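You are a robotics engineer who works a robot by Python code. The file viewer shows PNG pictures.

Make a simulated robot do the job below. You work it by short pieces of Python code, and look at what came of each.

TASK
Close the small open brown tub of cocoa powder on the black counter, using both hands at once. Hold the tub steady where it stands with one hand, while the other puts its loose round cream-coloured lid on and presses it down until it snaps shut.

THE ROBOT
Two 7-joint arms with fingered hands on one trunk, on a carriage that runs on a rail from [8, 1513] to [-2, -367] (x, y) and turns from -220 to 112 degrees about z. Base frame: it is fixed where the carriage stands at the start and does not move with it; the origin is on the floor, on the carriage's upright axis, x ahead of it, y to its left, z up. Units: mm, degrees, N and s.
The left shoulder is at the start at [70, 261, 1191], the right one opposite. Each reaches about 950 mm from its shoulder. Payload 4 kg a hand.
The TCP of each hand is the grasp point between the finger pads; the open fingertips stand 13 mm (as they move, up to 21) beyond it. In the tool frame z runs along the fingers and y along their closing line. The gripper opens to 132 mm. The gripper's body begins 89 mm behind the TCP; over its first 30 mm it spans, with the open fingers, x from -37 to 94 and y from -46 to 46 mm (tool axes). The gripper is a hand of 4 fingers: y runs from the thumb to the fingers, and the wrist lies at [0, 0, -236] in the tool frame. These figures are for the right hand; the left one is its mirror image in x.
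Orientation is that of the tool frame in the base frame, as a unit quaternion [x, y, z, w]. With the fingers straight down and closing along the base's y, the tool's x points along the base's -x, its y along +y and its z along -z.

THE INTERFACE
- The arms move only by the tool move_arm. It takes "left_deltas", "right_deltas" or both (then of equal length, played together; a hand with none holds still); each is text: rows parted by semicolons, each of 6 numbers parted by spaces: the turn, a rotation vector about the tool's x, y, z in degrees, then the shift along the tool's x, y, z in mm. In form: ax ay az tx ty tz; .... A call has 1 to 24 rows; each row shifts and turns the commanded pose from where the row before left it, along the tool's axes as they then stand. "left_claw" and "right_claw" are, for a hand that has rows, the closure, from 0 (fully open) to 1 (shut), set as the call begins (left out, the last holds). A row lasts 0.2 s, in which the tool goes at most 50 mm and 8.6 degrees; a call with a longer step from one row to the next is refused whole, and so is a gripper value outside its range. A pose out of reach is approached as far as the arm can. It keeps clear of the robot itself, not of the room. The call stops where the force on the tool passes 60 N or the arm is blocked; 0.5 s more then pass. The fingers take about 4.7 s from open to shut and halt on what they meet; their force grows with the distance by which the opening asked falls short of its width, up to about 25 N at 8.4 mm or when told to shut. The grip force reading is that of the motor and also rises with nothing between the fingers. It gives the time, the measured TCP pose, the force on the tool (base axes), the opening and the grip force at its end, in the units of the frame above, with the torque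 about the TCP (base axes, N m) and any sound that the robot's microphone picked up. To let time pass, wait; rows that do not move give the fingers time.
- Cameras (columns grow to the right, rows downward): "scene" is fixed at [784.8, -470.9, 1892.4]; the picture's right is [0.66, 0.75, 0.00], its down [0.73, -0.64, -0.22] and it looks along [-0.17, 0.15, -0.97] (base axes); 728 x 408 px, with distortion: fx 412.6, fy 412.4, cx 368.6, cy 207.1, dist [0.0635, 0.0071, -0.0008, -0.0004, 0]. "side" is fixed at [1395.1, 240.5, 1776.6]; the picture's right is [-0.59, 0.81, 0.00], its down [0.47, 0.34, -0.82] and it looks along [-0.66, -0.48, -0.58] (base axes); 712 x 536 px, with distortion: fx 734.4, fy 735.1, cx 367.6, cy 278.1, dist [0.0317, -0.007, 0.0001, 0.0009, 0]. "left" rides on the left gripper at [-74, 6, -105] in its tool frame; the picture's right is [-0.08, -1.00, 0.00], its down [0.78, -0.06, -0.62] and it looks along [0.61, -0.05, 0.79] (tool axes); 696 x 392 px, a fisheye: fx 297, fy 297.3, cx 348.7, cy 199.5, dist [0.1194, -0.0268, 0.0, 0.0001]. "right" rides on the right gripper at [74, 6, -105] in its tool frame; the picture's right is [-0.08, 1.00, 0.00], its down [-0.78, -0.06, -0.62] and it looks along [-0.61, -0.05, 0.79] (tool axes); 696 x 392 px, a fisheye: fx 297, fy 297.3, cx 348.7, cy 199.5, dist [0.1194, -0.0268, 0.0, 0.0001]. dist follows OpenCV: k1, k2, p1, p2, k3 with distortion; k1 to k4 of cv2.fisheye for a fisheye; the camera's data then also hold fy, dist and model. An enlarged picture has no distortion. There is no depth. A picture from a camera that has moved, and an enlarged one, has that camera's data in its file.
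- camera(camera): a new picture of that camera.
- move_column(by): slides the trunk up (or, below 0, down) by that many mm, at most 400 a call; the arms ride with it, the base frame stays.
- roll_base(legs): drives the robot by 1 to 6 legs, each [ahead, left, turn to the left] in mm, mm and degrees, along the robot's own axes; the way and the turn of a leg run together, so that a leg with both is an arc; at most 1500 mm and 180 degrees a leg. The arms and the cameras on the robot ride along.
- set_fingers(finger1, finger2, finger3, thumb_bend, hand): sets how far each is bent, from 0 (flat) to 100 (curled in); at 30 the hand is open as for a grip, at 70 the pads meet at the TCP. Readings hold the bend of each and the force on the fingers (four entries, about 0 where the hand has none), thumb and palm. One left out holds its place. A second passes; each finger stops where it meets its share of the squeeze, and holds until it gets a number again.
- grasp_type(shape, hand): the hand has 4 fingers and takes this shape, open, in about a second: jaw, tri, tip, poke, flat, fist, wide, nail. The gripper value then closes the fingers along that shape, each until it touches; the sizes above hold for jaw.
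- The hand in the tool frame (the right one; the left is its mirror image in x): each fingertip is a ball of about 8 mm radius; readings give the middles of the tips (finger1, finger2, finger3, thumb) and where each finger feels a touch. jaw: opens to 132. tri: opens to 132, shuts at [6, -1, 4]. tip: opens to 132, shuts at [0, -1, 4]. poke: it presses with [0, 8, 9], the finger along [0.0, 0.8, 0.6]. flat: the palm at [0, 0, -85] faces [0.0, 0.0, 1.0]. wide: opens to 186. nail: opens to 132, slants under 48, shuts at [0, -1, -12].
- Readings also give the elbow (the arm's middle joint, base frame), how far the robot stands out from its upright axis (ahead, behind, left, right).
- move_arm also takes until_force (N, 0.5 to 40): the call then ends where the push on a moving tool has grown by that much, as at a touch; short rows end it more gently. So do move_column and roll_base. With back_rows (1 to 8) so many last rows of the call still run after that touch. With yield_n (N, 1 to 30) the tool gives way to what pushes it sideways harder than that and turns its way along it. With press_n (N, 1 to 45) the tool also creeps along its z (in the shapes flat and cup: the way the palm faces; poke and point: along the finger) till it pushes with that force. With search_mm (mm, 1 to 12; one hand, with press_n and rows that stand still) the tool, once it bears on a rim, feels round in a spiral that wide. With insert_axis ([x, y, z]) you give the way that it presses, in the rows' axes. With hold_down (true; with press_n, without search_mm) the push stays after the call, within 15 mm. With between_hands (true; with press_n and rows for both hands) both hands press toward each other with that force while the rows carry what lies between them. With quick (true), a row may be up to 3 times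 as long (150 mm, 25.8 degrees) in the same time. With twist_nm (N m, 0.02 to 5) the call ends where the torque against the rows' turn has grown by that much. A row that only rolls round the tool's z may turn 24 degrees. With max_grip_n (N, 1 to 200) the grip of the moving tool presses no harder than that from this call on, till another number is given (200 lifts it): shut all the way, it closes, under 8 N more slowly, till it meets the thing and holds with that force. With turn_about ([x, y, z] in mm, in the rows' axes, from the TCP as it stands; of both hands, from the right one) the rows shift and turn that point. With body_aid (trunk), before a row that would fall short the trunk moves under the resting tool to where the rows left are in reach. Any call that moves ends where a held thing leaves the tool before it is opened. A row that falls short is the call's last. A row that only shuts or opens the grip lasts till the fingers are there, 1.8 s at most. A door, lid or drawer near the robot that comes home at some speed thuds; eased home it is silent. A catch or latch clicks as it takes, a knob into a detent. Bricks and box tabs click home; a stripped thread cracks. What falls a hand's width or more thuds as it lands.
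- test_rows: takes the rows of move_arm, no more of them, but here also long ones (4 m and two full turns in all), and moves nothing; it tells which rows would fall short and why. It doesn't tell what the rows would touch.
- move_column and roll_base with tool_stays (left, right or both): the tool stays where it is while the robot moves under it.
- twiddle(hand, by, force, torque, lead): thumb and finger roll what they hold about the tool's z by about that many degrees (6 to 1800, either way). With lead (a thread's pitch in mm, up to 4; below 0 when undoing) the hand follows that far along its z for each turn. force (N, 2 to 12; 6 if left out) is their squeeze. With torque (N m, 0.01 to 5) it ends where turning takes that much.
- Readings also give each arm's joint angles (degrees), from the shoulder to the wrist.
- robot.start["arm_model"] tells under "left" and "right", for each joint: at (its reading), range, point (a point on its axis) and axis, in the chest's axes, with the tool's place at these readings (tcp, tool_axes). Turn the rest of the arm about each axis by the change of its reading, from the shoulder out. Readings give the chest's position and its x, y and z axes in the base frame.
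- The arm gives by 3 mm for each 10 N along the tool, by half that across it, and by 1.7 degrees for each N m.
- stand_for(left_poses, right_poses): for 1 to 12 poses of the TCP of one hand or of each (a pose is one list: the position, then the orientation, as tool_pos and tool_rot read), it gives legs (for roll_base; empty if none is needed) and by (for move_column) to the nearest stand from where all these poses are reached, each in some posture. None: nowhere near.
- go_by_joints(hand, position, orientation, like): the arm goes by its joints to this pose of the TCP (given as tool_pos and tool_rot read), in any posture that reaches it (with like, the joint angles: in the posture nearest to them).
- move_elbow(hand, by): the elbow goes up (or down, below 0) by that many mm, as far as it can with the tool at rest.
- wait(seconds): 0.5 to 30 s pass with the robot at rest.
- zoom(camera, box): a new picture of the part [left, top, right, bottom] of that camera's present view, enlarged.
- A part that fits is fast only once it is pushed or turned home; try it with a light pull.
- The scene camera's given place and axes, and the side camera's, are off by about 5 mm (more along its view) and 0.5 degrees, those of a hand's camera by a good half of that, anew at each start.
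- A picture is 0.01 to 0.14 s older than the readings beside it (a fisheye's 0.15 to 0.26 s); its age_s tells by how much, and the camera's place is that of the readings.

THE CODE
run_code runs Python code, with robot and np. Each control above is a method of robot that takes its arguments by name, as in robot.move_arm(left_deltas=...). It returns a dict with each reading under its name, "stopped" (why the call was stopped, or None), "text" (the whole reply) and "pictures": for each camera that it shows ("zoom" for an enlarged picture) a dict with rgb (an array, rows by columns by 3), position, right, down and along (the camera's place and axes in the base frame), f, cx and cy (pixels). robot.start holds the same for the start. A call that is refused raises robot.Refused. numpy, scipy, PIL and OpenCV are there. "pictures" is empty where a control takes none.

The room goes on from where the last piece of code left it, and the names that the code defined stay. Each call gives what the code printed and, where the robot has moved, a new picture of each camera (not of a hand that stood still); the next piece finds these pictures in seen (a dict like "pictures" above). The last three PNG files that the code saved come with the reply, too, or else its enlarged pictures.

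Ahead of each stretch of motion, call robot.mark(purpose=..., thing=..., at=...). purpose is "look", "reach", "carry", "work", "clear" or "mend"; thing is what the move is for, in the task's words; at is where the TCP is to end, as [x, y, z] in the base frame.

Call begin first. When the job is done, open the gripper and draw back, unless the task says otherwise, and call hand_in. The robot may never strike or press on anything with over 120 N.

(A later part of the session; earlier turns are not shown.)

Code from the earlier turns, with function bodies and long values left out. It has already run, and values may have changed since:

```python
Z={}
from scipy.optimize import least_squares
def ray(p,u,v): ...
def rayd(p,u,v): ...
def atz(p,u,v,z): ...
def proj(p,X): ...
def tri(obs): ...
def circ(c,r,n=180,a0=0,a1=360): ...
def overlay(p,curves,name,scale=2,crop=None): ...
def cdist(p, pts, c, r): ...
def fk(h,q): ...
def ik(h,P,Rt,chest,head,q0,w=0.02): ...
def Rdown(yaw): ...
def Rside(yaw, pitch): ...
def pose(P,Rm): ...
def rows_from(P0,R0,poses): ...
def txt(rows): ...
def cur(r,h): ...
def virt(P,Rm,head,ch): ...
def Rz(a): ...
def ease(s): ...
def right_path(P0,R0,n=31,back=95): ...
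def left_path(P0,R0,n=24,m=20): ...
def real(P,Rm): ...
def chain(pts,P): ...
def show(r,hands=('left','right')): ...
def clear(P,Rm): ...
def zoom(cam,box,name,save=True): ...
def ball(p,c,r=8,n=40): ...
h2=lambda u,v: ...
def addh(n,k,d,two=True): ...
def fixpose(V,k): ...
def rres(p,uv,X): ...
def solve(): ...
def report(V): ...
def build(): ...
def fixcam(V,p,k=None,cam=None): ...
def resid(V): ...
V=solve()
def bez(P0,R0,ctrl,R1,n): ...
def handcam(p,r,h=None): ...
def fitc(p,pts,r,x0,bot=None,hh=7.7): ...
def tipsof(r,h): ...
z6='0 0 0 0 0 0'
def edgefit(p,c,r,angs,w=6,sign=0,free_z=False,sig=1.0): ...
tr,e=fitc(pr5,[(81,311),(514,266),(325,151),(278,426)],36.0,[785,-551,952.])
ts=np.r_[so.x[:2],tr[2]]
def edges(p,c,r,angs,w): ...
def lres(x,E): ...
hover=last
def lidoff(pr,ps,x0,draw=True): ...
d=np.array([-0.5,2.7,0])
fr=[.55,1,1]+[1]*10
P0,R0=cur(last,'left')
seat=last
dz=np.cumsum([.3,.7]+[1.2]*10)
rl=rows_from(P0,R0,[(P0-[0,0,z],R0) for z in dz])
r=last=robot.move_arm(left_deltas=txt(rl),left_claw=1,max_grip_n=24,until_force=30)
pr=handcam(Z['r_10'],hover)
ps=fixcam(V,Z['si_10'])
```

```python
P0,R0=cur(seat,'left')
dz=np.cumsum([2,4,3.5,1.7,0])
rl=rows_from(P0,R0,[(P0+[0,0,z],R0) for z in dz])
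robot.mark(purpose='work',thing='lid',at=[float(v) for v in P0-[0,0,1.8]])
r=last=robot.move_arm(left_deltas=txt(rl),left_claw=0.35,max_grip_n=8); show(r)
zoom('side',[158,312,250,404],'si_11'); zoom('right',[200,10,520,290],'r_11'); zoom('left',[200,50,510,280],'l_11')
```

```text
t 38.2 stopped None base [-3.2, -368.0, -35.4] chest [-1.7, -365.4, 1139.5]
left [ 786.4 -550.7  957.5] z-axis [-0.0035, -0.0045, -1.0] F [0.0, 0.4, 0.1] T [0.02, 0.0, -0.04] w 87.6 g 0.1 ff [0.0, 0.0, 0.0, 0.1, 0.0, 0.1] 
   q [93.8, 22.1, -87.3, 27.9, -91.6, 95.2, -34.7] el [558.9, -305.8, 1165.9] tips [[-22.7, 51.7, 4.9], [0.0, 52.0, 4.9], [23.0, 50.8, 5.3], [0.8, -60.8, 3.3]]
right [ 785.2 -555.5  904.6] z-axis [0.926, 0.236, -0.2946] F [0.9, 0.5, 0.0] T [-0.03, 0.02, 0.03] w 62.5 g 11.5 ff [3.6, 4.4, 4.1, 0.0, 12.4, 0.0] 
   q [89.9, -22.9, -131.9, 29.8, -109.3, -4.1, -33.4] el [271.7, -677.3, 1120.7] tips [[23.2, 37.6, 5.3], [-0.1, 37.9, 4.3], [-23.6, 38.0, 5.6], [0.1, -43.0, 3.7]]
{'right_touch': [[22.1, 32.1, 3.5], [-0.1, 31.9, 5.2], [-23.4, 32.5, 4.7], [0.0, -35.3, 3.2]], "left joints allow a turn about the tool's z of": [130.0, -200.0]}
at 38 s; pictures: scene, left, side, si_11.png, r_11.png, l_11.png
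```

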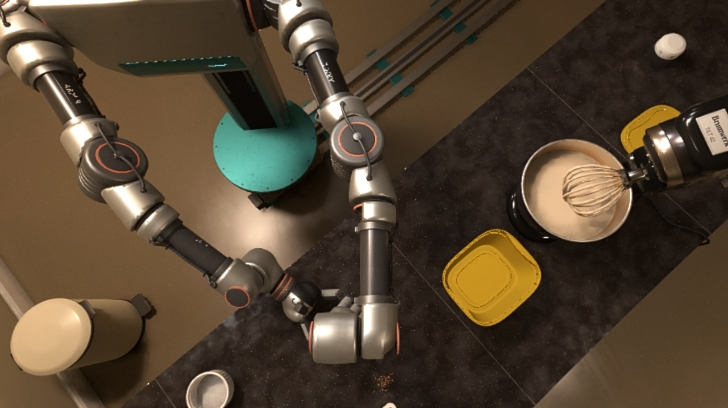

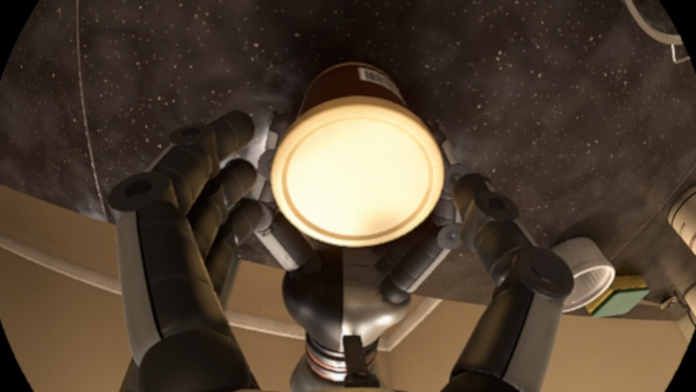

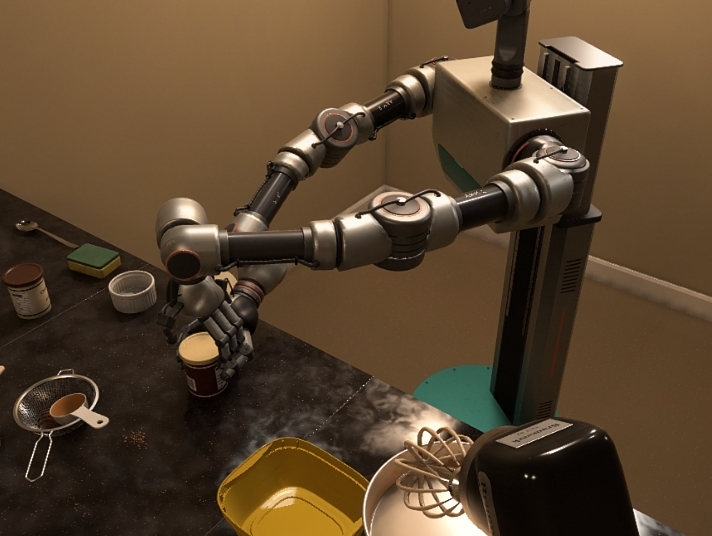

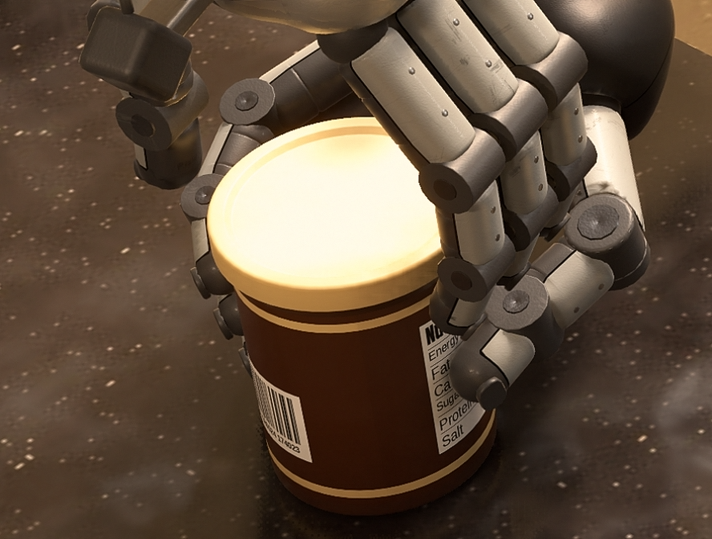

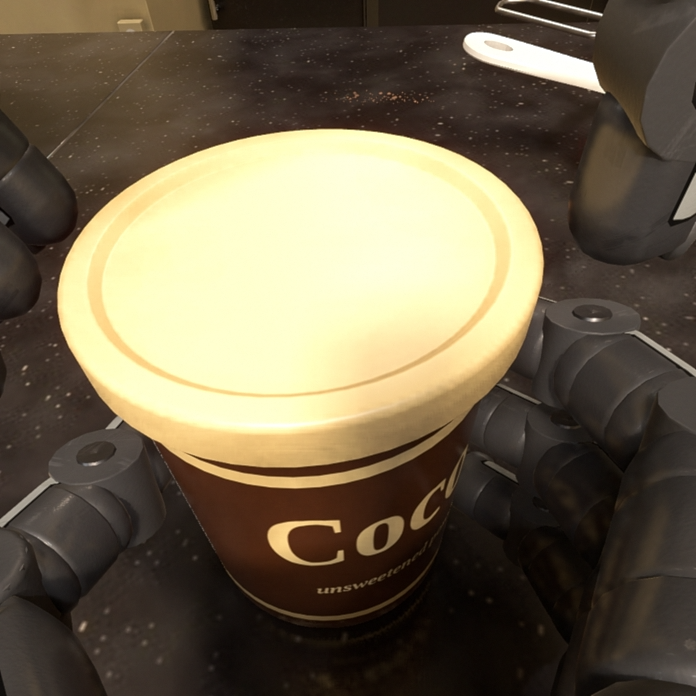

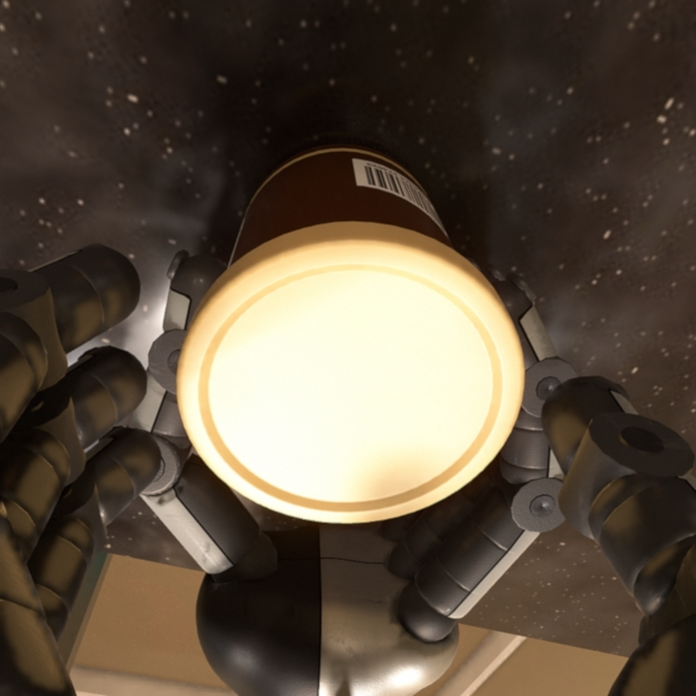

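```python
P0,R0=cur(last,'left')
robot.mark(purpose='work',thing='lid',at=[float(v) for v in P0+[0,0,1]])
r=robot.move_arm(left_deltas=z6,left_claw=1,max_grip_n=8); show(r)
r=last=robot.move_arm(left_deltas='; '.join(['0 0 0 0 0 -0.7']*3+[z6]*3)); show(r)
zoom('side',[158,312,250,404],'si_12'); zoom('right',[200,10,520,290],'r_12')
```

```text
t 40.1 stopped None base [-3.2, -368.0, -35.4] chest [-1.9, -365.2, 1139.7]
left [ 786.  -549.8  958.9] z-axis [-0.006, -0.0007, -1.0] F [0.4, 0.8, 0.4] T [0.04, -0.04, -0.01] w 69.2 g 8.6 ff [3.1, 2.4, 3.3, 0.0, 7.9, 0.1] 
   q [93.9, 22.0, -87.3, 27.9, -91.7, 95.3, -34.6] el [558.9, -305.8, 1165.9] tips [[-22.3, 36.3, 5.5], [-0.1, 43.0, 4.8], [22.9, 38.2, 5.2], [-0.3, -49.2, 3.3]]
right [ 785.1 -555.6  904.3] z-axis [0.9248, 0.2384, -0.2964] F [-0.1, -1.1, 0.6] T [-0.06, -0.01, -0.01] w 62.5 g 11.7 ff [4.0, 4.4, 4.2, 0.0, 12.1, 0.1] 
   q [89.8, -22.9, -132.0, 29.7, -109.3, -4.2, -33.5] el [270.6, -676.6, 1115.8] tips [[23.2, 37.6, 5.3], [-0.1, 37.9, 4.3], [-23.6, 38.0, 5.6], [0.1, -43.0, 3.7]]
{'left_mean force': [-0.03, 0.58, -0.07], 'left_touch': [[-20.4, 31.1, 5.3], [1.0, 36.5, 5.5], [21.3, 31.9, 4.8], [-0.4, -41.3, 2.5]], 'right_mean force': [0.13, -0.11, 0.31], 'right_touch': [[22.2, 32.6, 2.8], [0.1, 31.2, 4.9], [-22.6, 32.2, 5.0], [-0.3, -36.0, 2.9]], "left joints allow a turn about the tool's z of": [130.0, -200.0]}
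t 41.4 stopped None base [-3.2, -368.0, -35.4] chest [-1.7, -365.3, 1139.7]
left [ 785.8 -549.8  960.6] z-axis [-0.0057, -0.0027, -1.0] F [-1.0, -0.2, -3.2] T [-0.06, -0.05, -0.01] w 69.1 g 8.5 ff [3.0, 2.6, 3.0, 0.0, 8.7, 0.0] 
   q [94.0, 22.0, -87.3, 27.9, -91.7, 95.4, -34.7] el [560.9, -311.6, 1167.1] tips [[-23.4, 36.2, 4.9], [-0.1, 43.0, 4.8], [22.9, 38.2, 5.2], [-0.3, -49.2, 3.3]]
right [ 785.2 -555.6  904.6] z-axis [0.9263, 0.2345, -0.2948] F [1.3, 0.0, 3.2] T [0.0, -0.01, -0.03] w 62.5 g 12.3 ff [4.0, 4.2, 3.9, 0.0, 12.5, 0.0] 
   q [89.8, -22.9, -132.0, 29.7, -109.3, -4.2, -33.5] el [272.8, -677.3, 1116.1] tips [[23.2, 37.6, 5.3], [-0.1, 37.9, 4.3], [-23.6, 38.0, 5.6], [0.1, -43.0, 3.7]]
{'left_mean force': [-0.37, -0.34, -3.28], 'left_touch': [[-20.0, 30.9, 5.2], [0.2, 36.5, 5.0], [21.0, 31.0, 5.4], [0.3, -41.8, 4.4]], 'right_mean force': [0.34, -0.05, 2.57], 'right_touch': [[21.6, 32.1, 2.6], [-0.6, 32.6, 4.8], [-24.0, 31.9, 5.5], [-0.2, -36.4, 3.3]], "left joints allow a turn about the tool's z of": [130.0, -200.0]}
at 41 s; pictures: scene, left, side, si_12.png, r_12.png
```

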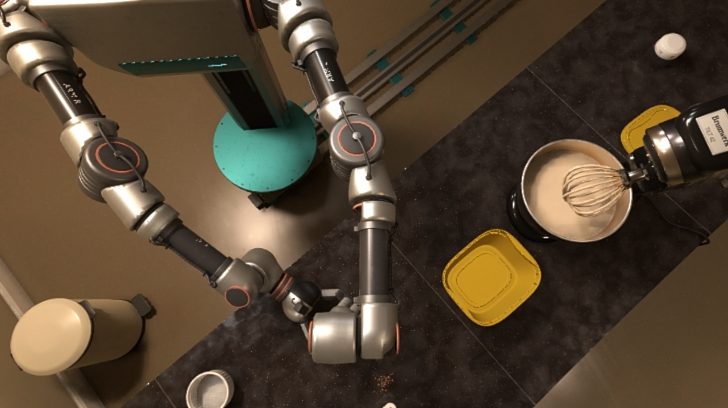

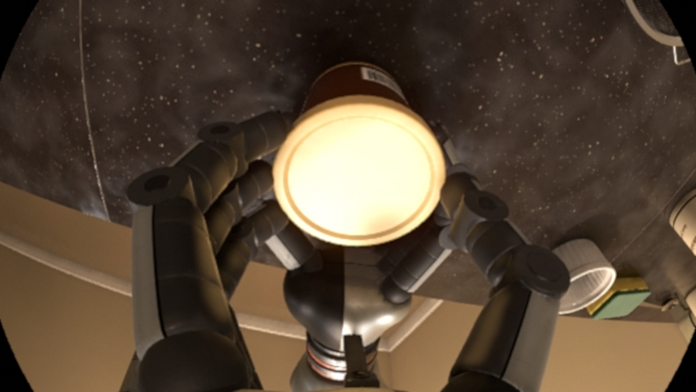

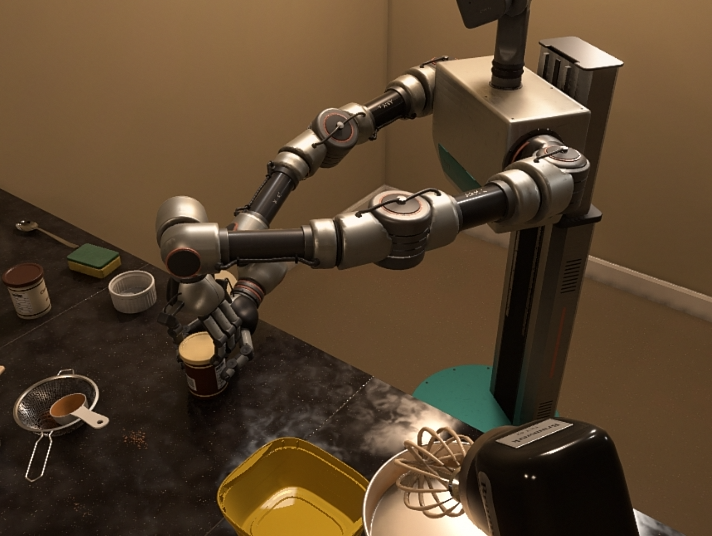

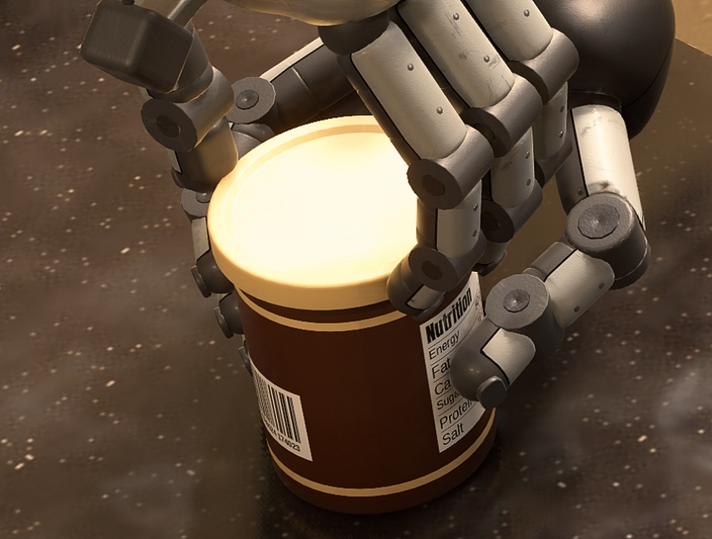

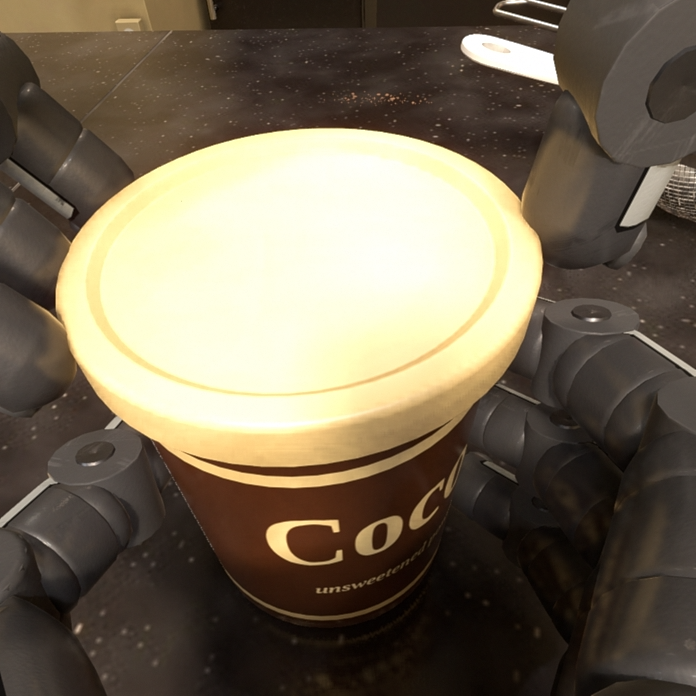

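```python
PLe=np.array([705.,-385.,1060.])
robot.mark(purpose='clear',thing='tub of cocoa powder',at=[float(v) for v in PLe])
r=last=robot.move_arm(left_deltas='; '.join(['0 0 0 0 0 1.5']+[z6]*3),right_deltas='; '.join([z6]*4),left_claw=0.27,right_claw=0.3); show(r)
ok=r['left_width']>86 and r['right_width']>82 and max(r['left_finger forces']+r['right_finger forces'])<.6
P0,R0=cur(last,'left'); rl=rows_from(P0,R0,bez(P0,R0,[P0+[0,0,55],P0+[-8,25,75],PLe],R0,10))
P0,R0=cur(last,'right'); rr=rows_from(P0,R0,bez(P0,R0,[P0-R0[:,2]*90,P0-R0[:,2]*160+[0,0,15]],R0,10))
t=robot.test_rows(left_deltas=txt(rl),right_deltas=txt(rr))['text']; print(ok,t)
if ok and t.startswith('every'):
    r=last=robot.move_arm(left_deltas=txt(rl),right_deltas=txt(rr),left_claw=0,right_claw=0); show(r)
    zoom('side',[158,322,250,414],'si_13'); zoom('right',[265,20,425,180],'r_13'); zoom('scene',[310,297,375,362],'sc_13')
```

```text
t 42.7 stopped None base [-3.2, -368.0, -35.4] chest [-1.8, -365.2, 1139.7]
left [ 784.4 -550.8  960.2] z-axis [-0.0057, -0.0027, -1.0] F [0.6, -0.4, -0.3] T [0.02, 0.0, 0.02] w 91.1 g 0.1 ff [0.0, 0.1, 0.0, 0.1, 0.0, 0.0] 
   q [94.0, 22.0, -87.3, 27.9, -91.7, 95.4, -34.6] el [560.9, -311.6, 1167.1] tips [[-23.2, 56.1, 5.0], [-0.3, 54.5, 4.9], [22.1, 55.4, 5.0], [0.2, -59.3, 4.0]]
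right [ 784.7 -555.   904.9] z-axis [0.9263, 0.2345, -0.2948] F [0.9, -0.4, 0.3] T [0.0, 0.0, -0.01] w 86.0 g 0.2 ff [0.1, 0.0, 0.0, 0.1, 0.0, 0.0] 
   q [89.7, -22.9, -132.0, 29.6, -109.3, -4.2, -33.5] el [274.4, -678.9, 1116.9] tips [[23.1, 54.3, 4.8], [0.5, 53.5, 4.7], [-22.8, 54.0, 5.2], [-0.1, -54.5, 2.9]]
{'left_mean force': [-0.04, 0.34, -0.21], 'right_mean force': [0.28, -0.09, 0.77], "left joints allow a turn about the tool's z of": [130.0, -200.0], "right joints allow a turn about the tool's z of": [210.0, -180.0]}
True every row is in reach
left fingertips at the last pose, as now bent (base frame): [[714.0, -324.0, 1054.0], [692.0, -330.0, 1054.0], [670.0, -336.0, 1054.0], [720.0, -440.0, 1055.0]]
right fingertips at the last pose, as now bent (base frame): [[661.0, -642.0, 987.0], [655.0, -643.0, 965.0], [648.0, -645.0, 943.0], [626.0, -538.0, 967.0]]
t 45.3 stopped None base [-3.3, -368.0, -35.4] chest [-1.8, -365.2, 1139.7]
left [ 706.2 -384.5 1060.8] z-axis [-0.0057, -0.0027, -1.0] F [0.0, -0.7, -0.2] T [-0.02, -0.01, 0.01] w 131.9 g 0.0 ff [0.0, 0.0, 0.0, 0.1, 0.0, 0.0] 
   q [102.1, 53.6, -83.4, 74.6, -87.0, 107.6, -18.6] el [563.7, -103.1, 1195.2] tips [[-22.6, 73.8, 4.8], [0.4, 74.2, 6.4], [23.9, 74.0, 4.8], [0.5, -76.6, 4.6]]
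right [ 638.6 -593.7  966. ] z-axis [0.9263, 0.2345, -0.2948] F [-0.2, 0.0, 0.0] T [0.01, -0.01, -0.03] w 131.6 g 0.1 ff [0.0, 0.0, 0.1, 0.0, 0.0, 0.0] 
   q [68.6, 12.1, -71.6, 88.4, -147.4, 36.0, -52.9] el [160.6, -862.7, 1014.5] tips [[22.6, 73.8, 4.9], [-0.3, 74.2, 4.9], [-23.7, 73.5, 5.4], [0.7, -74.9, 3.5]]
{"left joints allow a turn about the tool's z of": [150.0, -190.0], "right joints allow a turn about the tool's z of": [140.0, -170.0]}
at 45 s; pictures: scene, right, left, side, si_13.png, r_13.png, sc_13.png
```

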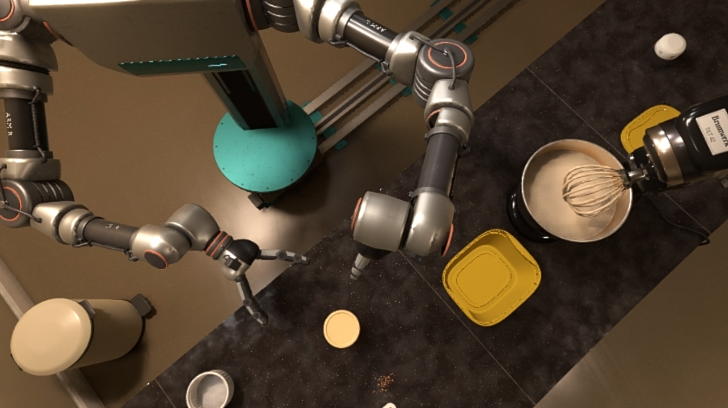

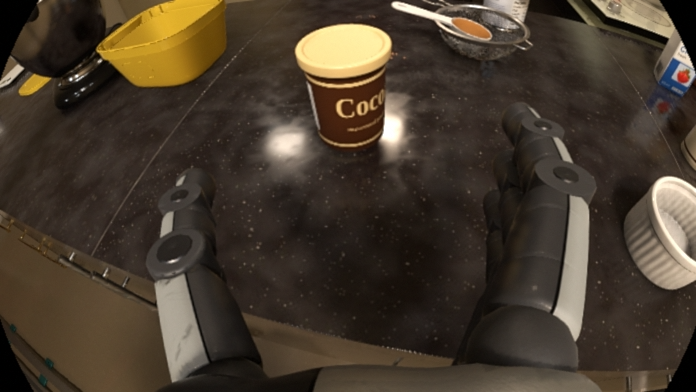

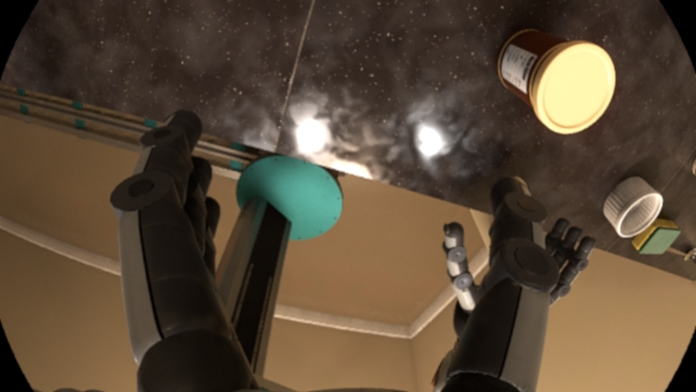

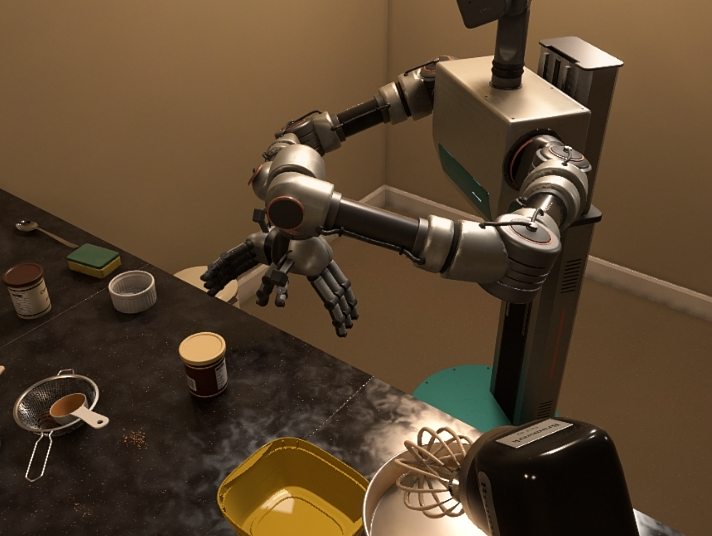

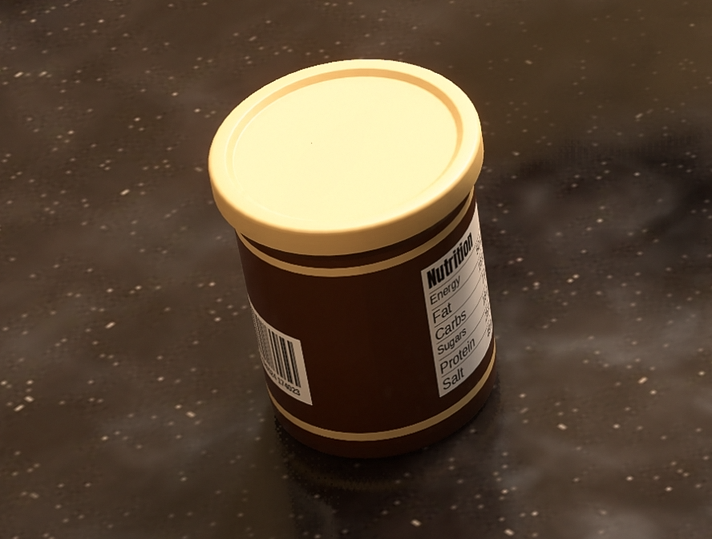

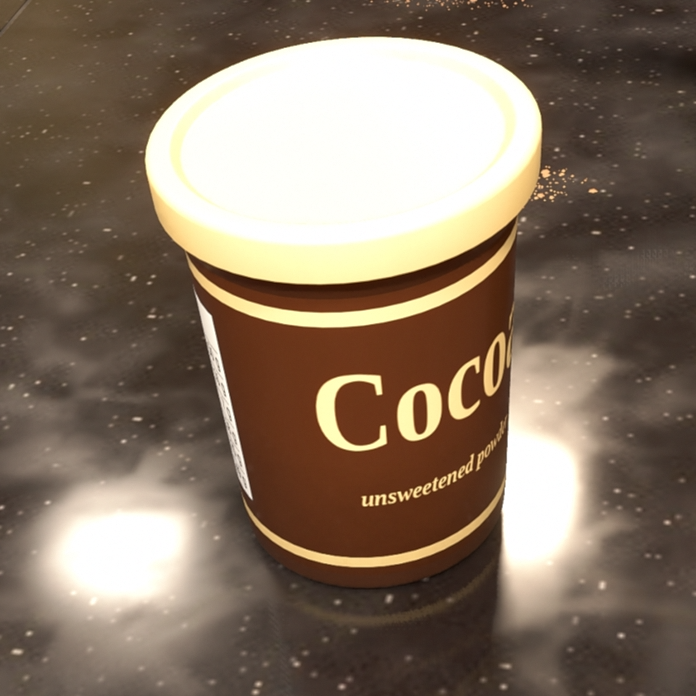

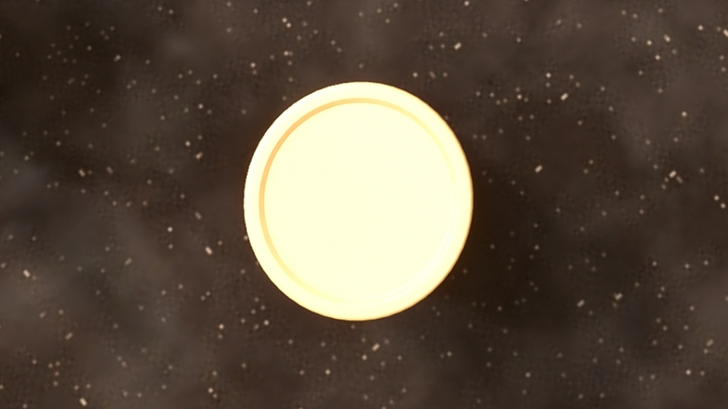

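Request:
hand_in()

```text
Handed in.
```

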